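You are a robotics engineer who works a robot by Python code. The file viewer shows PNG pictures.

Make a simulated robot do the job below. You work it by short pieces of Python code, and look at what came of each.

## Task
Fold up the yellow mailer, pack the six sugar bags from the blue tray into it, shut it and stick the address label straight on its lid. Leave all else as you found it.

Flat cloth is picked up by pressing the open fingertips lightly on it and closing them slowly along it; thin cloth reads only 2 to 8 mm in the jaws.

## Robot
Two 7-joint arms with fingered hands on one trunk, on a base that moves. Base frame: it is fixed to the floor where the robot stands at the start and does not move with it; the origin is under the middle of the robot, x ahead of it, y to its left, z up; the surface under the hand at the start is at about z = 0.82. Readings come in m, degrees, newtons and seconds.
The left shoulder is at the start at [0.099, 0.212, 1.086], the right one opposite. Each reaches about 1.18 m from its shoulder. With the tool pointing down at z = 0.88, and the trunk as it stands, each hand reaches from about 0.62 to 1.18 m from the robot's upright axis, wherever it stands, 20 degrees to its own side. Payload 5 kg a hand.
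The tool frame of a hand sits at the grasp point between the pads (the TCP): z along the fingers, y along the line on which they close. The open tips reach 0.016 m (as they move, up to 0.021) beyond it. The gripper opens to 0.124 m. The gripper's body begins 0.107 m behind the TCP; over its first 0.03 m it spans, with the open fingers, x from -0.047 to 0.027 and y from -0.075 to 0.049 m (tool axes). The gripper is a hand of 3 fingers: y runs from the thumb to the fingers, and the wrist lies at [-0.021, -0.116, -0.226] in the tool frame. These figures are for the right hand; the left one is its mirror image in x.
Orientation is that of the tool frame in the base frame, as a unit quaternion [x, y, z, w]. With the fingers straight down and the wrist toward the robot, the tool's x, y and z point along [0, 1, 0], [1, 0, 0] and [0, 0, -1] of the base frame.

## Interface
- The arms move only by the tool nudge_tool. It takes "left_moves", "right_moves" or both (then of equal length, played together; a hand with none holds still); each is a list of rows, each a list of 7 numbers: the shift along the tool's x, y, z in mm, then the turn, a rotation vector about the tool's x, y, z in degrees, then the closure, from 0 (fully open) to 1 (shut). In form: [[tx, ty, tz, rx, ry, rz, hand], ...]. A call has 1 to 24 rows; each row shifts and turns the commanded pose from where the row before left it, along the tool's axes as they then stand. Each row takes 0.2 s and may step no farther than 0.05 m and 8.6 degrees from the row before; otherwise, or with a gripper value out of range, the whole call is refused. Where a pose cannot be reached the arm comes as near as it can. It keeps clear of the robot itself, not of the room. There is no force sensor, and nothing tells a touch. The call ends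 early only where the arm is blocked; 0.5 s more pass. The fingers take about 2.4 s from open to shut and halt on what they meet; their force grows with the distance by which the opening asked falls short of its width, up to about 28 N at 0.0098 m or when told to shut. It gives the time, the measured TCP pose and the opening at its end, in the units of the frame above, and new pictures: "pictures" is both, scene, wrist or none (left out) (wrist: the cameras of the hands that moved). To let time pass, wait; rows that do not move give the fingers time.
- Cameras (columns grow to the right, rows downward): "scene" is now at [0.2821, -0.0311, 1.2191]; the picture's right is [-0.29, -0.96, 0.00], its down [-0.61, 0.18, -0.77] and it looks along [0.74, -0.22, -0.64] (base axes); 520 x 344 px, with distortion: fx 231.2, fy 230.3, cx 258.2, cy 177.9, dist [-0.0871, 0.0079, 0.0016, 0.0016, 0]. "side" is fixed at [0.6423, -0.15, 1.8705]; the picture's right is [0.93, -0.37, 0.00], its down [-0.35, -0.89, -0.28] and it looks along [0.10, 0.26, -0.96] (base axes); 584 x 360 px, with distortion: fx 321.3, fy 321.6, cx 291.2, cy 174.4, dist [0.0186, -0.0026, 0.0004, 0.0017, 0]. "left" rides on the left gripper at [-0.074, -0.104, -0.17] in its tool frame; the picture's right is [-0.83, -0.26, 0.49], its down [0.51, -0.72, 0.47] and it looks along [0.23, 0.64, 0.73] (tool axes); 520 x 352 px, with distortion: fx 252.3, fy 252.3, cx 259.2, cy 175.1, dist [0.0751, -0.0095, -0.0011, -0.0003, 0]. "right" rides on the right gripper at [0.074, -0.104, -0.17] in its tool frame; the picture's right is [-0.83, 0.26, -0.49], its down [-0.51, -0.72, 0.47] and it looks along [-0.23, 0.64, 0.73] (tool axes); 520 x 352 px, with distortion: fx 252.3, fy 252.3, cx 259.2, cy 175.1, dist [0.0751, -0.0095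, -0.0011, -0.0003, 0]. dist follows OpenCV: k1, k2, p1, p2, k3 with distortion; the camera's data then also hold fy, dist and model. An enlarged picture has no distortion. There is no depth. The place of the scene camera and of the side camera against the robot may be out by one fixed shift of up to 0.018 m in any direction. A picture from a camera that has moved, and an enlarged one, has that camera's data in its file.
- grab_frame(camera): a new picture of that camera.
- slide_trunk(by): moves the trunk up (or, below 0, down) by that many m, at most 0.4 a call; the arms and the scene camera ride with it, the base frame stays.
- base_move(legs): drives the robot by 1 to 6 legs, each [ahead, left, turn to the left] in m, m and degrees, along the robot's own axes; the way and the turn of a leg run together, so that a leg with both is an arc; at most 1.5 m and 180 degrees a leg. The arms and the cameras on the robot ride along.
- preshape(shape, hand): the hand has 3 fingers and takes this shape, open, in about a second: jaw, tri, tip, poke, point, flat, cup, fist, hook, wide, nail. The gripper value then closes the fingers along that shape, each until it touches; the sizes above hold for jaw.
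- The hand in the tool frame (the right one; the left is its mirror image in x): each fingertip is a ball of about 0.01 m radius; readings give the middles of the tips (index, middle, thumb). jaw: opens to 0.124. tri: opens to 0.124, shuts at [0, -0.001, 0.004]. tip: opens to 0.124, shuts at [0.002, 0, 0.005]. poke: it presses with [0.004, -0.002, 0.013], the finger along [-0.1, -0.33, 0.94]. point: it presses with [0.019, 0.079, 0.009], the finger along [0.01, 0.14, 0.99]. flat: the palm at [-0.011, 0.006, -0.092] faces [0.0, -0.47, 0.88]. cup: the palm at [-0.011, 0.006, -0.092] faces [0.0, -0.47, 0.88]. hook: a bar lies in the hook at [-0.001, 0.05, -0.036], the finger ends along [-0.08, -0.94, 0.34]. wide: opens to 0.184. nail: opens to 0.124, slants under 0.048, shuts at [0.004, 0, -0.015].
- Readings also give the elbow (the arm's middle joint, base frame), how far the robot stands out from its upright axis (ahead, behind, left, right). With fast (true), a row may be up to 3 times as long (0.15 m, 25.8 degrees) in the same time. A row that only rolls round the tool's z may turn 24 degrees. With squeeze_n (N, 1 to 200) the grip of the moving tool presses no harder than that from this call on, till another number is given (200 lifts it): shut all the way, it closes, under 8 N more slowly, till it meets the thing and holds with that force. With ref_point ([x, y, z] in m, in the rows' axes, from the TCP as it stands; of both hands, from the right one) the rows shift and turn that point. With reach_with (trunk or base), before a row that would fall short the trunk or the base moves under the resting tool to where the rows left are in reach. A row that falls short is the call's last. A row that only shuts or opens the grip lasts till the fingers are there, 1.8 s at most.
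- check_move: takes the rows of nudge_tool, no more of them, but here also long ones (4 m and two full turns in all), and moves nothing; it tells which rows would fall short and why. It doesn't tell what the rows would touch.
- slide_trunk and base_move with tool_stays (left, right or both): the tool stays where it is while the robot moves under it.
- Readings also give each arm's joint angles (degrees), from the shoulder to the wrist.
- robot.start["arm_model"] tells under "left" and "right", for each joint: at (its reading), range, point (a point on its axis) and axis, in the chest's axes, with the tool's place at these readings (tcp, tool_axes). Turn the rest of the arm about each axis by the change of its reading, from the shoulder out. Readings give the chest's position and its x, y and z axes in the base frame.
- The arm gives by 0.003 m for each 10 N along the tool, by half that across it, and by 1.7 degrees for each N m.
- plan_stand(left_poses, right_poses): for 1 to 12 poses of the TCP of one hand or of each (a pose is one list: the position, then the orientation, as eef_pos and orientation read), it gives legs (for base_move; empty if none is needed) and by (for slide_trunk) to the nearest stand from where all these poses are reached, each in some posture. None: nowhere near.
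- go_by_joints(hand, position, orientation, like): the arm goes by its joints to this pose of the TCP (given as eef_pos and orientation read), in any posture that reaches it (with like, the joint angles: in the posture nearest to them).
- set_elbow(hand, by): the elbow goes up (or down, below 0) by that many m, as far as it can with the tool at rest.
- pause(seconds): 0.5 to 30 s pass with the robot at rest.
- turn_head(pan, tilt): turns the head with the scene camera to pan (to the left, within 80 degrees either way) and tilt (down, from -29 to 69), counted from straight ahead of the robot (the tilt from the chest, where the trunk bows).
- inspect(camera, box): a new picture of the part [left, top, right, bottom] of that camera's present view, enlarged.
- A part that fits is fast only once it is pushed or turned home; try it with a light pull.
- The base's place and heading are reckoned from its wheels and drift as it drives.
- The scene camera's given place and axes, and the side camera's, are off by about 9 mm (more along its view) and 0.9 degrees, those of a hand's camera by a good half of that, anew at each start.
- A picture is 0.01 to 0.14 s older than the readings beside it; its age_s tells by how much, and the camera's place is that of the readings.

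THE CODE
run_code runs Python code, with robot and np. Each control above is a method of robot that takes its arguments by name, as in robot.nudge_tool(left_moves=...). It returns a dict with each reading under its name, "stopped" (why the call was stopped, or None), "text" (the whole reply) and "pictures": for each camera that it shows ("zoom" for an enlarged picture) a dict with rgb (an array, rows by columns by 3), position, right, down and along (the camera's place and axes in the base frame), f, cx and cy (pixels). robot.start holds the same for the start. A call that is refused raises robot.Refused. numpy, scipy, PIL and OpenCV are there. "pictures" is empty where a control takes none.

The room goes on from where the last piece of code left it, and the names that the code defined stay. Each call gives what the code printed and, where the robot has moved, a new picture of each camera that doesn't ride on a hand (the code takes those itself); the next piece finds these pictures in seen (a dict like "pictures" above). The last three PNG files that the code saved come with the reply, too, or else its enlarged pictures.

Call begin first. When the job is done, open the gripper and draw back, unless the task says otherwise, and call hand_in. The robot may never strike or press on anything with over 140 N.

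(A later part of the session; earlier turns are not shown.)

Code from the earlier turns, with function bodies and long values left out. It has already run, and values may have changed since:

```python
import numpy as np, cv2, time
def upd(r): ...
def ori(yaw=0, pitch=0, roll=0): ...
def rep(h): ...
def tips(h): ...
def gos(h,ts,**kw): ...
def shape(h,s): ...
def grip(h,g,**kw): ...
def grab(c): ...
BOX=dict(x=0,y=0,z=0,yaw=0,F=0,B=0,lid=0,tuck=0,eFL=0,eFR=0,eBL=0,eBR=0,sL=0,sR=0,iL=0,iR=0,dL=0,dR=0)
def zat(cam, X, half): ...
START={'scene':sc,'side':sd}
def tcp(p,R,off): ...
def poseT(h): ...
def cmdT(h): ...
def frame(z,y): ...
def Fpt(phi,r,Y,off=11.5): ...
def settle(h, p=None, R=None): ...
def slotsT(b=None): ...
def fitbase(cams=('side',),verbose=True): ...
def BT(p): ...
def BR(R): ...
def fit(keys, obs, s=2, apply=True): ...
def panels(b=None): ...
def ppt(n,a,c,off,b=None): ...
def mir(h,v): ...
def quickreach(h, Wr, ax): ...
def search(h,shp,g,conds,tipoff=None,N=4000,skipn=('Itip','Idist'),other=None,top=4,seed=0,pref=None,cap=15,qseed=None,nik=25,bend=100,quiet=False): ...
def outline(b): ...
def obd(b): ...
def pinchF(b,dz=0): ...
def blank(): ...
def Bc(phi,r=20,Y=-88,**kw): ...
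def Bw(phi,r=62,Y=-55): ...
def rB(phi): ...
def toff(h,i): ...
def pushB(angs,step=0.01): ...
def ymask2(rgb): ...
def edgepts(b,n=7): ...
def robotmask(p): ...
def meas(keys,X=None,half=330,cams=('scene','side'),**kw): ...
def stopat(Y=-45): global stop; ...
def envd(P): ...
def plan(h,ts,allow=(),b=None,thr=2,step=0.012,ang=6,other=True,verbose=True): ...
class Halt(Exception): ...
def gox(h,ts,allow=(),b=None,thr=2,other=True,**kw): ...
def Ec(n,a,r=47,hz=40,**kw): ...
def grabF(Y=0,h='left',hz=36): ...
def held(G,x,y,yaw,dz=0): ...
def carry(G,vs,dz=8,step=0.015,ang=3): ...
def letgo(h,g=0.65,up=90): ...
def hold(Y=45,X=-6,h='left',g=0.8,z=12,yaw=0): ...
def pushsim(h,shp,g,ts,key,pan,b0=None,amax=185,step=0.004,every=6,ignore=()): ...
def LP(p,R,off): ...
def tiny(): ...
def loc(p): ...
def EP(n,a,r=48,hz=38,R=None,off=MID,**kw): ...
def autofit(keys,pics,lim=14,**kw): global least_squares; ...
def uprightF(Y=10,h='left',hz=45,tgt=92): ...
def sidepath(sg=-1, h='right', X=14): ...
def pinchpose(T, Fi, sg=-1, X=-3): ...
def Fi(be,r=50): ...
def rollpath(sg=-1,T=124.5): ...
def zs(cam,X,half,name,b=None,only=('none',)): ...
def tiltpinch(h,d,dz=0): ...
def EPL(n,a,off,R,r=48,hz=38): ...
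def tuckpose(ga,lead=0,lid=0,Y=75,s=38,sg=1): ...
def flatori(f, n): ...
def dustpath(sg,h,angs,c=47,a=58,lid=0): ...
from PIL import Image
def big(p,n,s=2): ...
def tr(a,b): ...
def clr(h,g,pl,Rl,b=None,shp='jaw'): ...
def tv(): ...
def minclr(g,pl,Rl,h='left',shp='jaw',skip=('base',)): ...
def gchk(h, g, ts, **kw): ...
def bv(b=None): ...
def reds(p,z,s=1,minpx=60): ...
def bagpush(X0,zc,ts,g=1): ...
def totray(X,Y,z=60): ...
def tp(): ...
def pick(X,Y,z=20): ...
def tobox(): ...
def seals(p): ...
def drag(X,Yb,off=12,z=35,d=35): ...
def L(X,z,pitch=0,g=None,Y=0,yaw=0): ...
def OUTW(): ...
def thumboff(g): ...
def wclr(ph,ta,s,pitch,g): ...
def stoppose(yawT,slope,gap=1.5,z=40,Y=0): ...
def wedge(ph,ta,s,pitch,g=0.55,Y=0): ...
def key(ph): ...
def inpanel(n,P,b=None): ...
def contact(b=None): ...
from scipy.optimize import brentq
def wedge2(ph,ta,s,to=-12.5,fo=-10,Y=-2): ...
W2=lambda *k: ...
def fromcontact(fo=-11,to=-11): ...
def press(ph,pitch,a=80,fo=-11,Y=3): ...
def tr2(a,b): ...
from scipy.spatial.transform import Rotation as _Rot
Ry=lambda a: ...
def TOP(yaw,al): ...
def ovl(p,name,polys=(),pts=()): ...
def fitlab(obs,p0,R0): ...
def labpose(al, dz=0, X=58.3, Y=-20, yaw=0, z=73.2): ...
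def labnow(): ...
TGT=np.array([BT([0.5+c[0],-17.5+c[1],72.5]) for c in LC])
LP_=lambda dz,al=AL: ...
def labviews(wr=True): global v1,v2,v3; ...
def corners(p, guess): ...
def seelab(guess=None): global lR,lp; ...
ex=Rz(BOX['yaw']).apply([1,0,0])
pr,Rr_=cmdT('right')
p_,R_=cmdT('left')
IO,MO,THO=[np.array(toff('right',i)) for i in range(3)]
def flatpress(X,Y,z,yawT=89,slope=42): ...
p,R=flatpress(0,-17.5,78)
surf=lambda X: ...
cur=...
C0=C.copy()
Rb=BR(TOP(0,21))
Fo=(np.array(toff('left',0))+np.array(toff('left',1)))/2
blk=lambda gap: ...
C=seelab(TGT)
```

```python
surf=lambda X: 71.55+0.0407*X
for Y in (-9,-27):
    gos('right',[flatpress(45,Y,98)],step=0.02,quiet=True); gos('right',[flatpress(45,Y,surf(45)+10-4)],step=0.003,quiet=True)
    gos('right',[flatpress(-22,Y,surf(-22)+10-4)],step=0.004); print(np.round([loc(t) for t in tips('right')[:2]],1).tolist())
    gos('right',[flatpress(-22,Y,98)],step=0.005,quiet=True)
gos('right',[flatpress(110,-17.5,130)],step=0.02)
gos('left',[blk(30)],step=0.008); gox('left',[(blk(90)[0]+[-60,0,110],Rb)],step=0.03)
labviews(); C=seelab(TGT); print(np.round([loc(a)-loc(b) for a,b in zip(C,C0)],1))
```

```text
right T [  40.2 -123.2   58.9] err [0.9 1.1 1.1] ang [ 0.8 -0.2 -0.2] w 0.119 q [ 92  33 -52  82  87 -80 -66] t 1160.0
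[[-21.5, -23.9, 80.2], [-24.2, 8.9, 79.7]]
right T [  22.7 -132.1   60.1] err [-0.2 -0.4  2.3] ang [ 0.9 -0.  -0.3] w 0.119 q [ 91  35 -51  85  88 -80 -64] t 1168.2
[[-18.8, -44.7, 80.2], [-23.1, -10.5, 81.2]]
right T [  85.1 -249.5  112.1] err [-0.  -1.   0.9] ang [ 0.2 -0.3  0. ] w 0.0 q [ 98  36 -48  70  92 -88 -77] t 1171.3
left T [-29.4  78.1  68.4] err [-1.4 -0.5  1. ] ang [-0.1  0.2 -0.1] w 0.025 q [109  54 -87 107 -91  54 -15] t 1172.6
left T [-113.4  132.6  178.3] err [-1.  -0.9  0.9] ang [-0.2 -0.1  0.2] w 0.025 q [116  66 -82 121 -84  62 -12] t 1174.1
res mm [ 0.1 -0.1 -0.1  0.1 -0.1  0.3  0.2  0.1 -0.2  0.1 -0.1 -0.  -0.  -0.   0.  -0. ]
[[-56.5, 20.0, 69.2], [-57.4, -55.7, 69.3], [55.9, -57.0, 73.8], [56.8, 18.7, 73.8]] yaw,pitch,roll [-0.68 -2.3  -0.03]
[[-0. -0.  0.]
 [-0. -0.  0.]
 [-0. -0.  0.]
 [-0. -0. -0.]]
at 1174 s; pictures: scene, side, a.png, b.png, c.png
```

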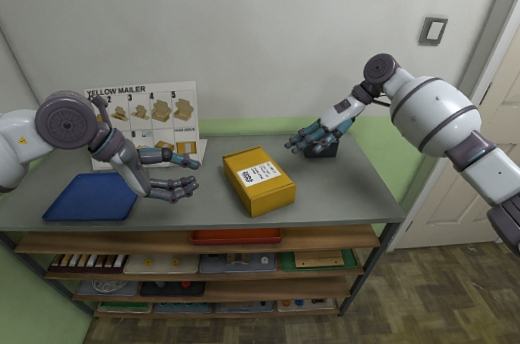

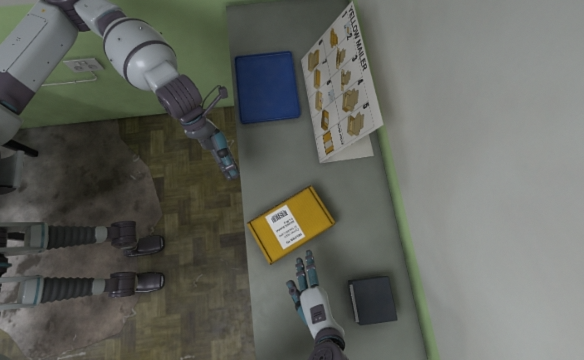

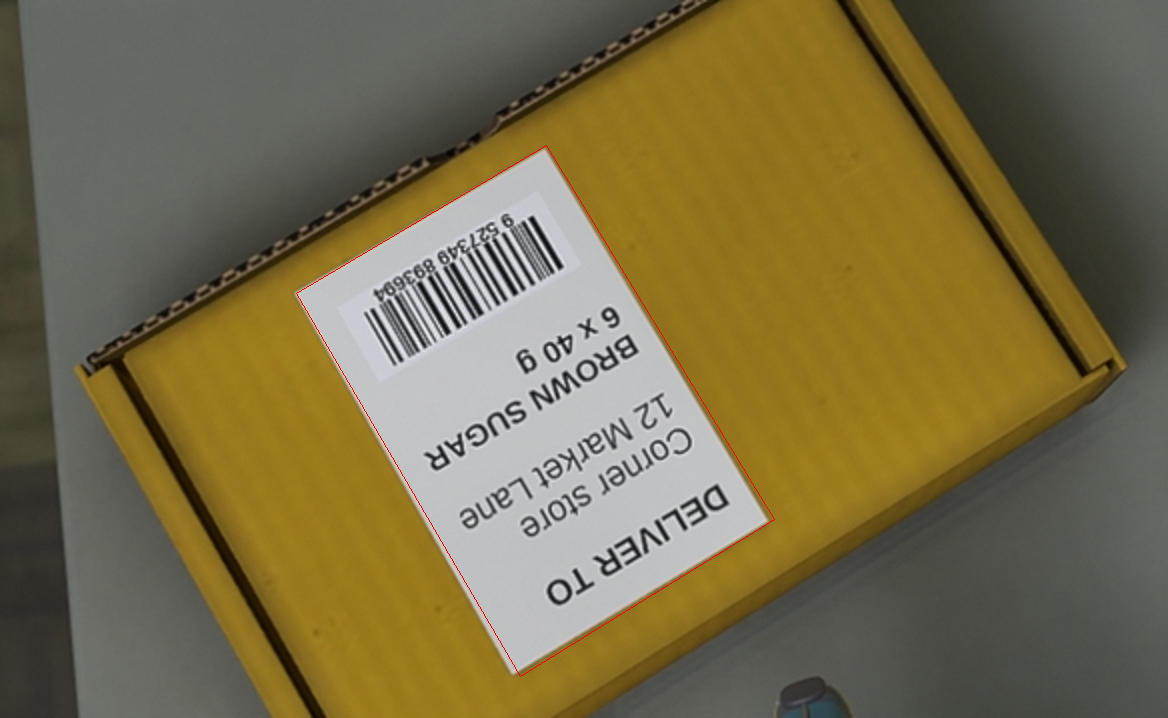

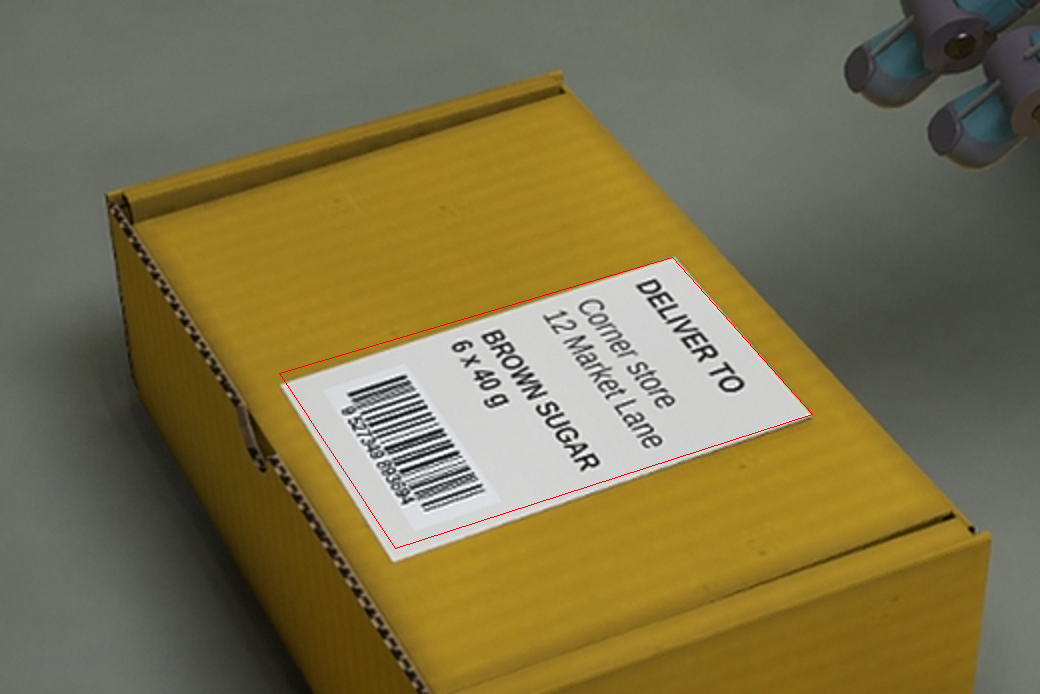

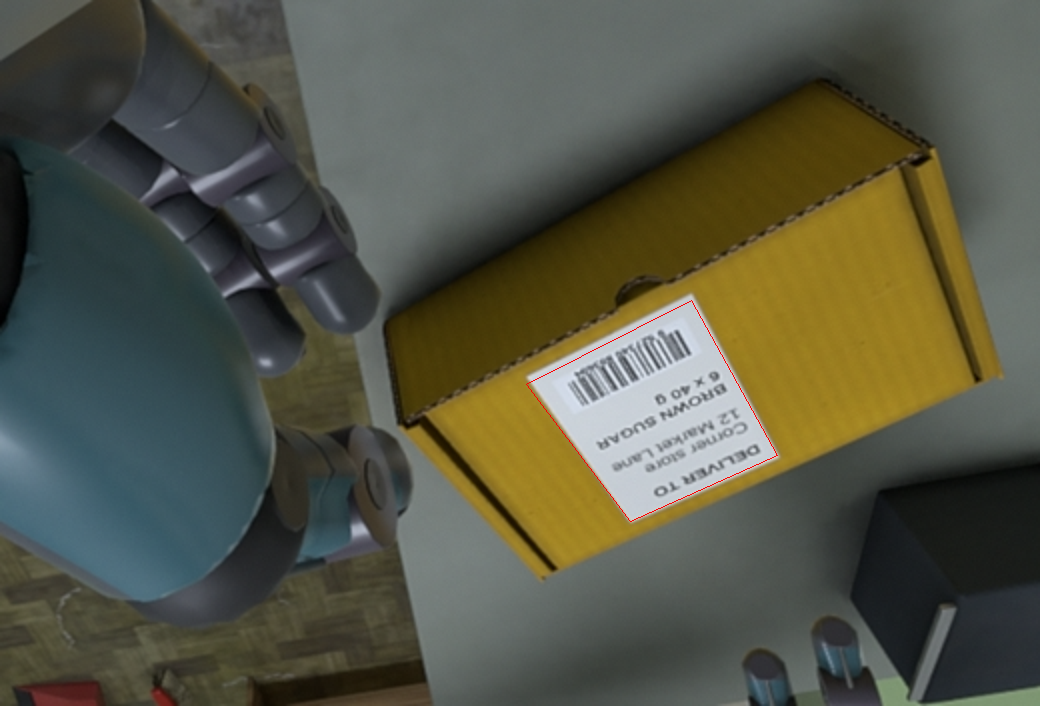

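```python
for X,Y in [(-43,-9),(-43,-27),(0,-18)]:
    gos('right',[flatpress(X,Y,100)],step=0.02,quiet=True); gos('right',[flatpress(X,Y,surf(X)+10-7)],step=0.003); upd(robot.pause(seconds=1.2))
    gos('right',[flatpress(X,Y,100)],step=0.006,quiet=True)
gox('right',[flatpress(120,-60,170),([-230,-430,240],ori(45,0))],step=0.03); shape('right','jaw')
p_,R_=cmdT('left'); gox('left',[([-210,330,290],TOP(-45,21))],step=0.03); grip('left',0)
upd(robot.pause(seconds=5))
labviews(); C=seelab(TGT); print(np.round([loc(a)-loc(b) for a,b in zip(C,C0)],1))
print(type(START), list(START.keys()) if isinstance(START,dict) else '')
now=grab('side'); st=START['side']['rgb']
Image.fromarray(np.hstack([st[:,180:450],now['rgb'][:,180:450]])).resize((1080,720),Image.BICUBIC).save('c.png')
big(zat('scene',BT([0,0,50]),170),'b.png'); big(zat('side',BT([0,0,70]),220),'a.png')
rep('left'); rep('right')
```

```text
right T [  31.5 -106.3   56.8] err [ 0.7 -1.1  2.8] ang [ 1.  -0.2 -0. ] w 0.0 q [ 92  32 -52  84  86 -80 -64] t 1178.6
right T [  14.3 -113.4   55.5] err [-0.  -0.9  1.5] ang [ 1.1 -0.  -0.1] w 0.0 q [ 91  34 -52  87  87 -79 -62] t 1184.6
right T [  39.9 -147.8   57.4] err [-0.1  0.4  1.7] ang [ 1.1 -0.2  0. ] w 0.0 q [ 92  34 -51  82  89 -81 -68] t 1190.6
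right T [-232.  -427.9  235.6] err [-2.   2.1 -4.4] ang [-0.  -0.5  0. ] w 0.0 q [ 75  94 -31 121 109 -63 -18] t 1197.4
left T [-209.7  328.5  291.1] err [ 0.3 -1.5  1.1] ang [-0.1 -0.1 -0.1] w 0.025 q [123  93 -73 130 -75  72  -6] t 1200.5
res mm [ 0.1 -0.1 -0.1  0.1 -0.1  0.3  0.2  0.1 -0.2  0.1 -0.1 -0.  -0.1 -0.  -0.  -0. ]
[[-56.5, 20.0, 69.3], [-57.4, -55.7, 69.3], [55.9, -57.1, 73.9], [56.8, 18.6, 73.9]] yaw,pitch,roll [-0.67 -2.33 -0.01]
[[-0.  -0.   0.1]
 [-0.  -0.   0.1]
 [-0.  -0.   0.1]
 [-0.  -0.   0.1]]
<class 'dict'> ['scene', 'side']
left T [-209.8  328.4  290.3] err [ 0.2 -1.6  0.3] ang [-0.2 -0.1 -0.3] w 0.1191 q [123  93 -73 130 -75  72  -6] t 1210.8
right T [-232.5 -428.9  235.5] err [-2.5  1.1 -4.5] ang [-0.1 -0.4  0.1] w 0.117 q [ 75  94 -31 121 109 -63 -18] t 1210.8
at 1213 s; pictures: scene, side, c.png, b.png, a.png
```

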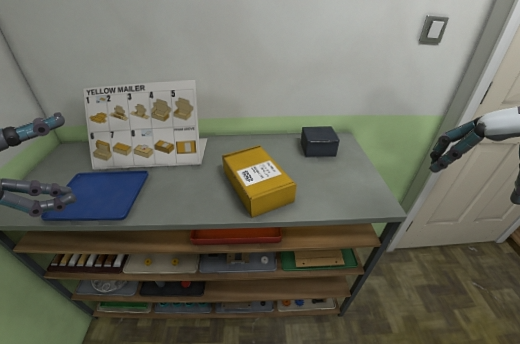

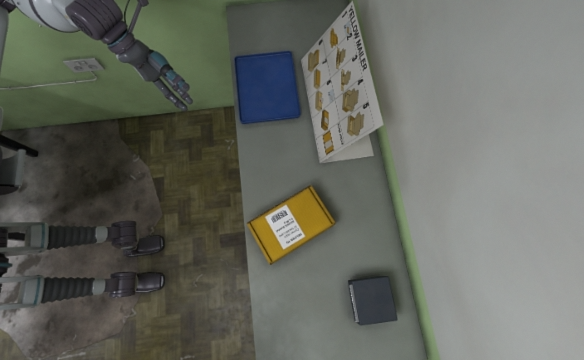

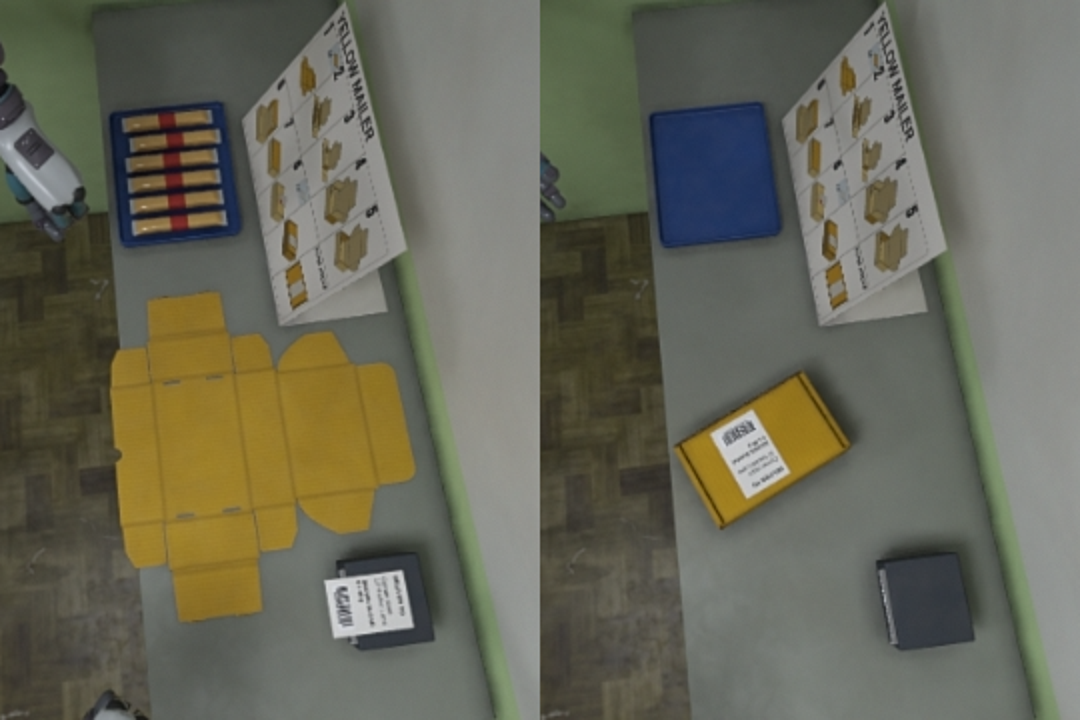

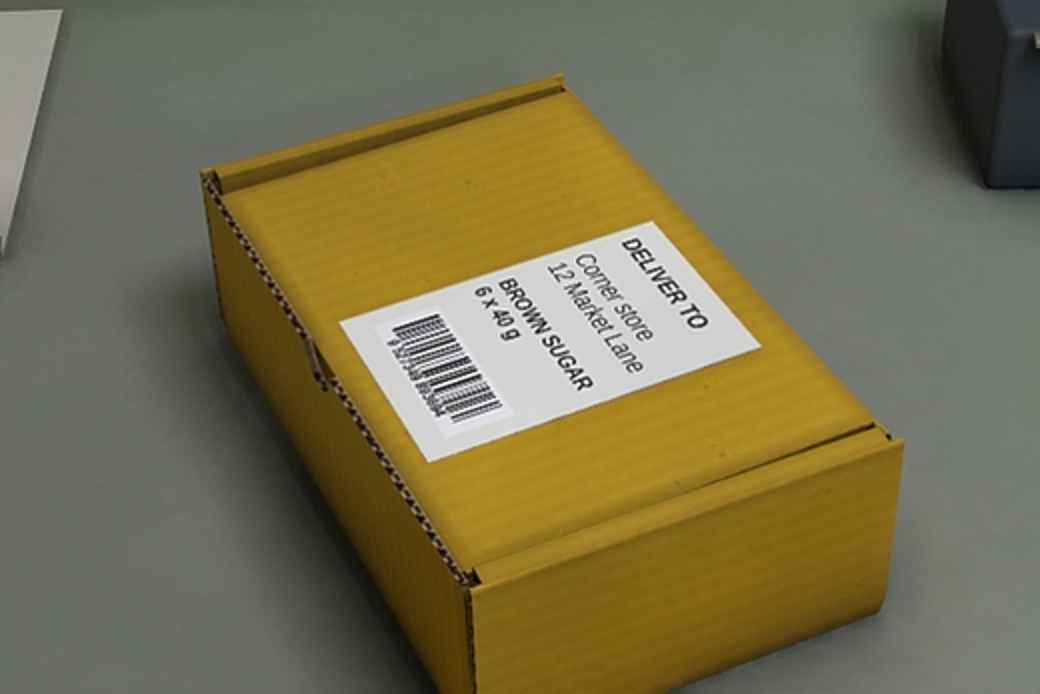

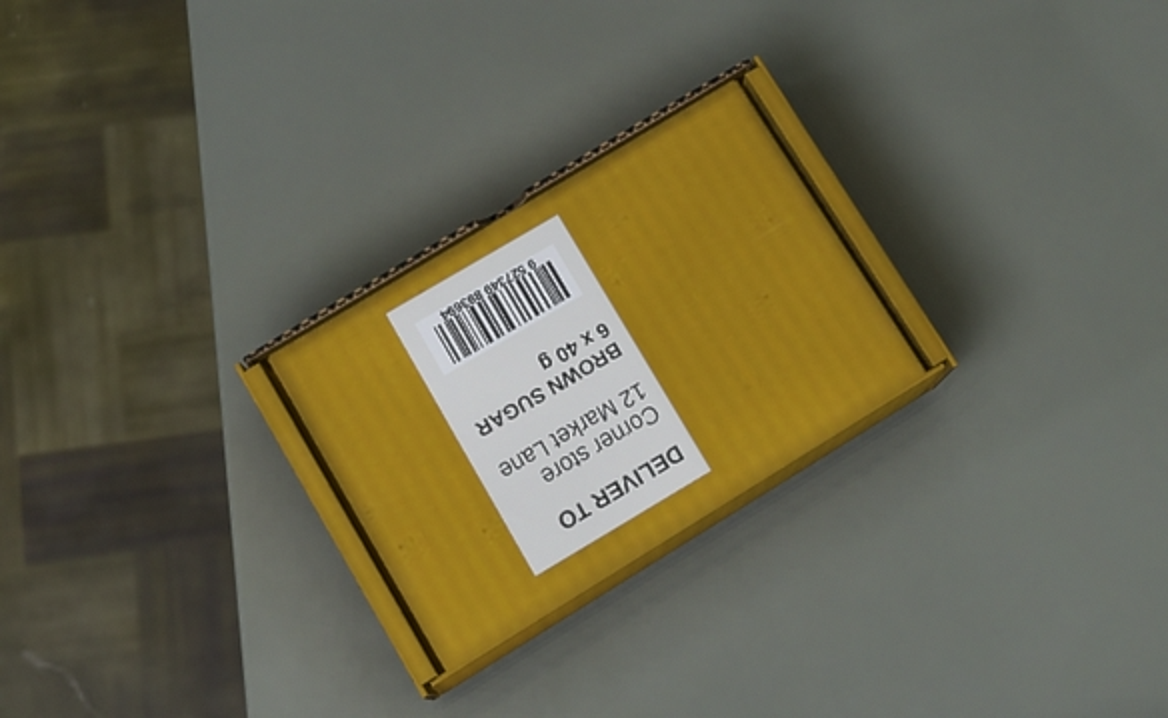

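Request:
hand_in()

```text
Handed in.
```

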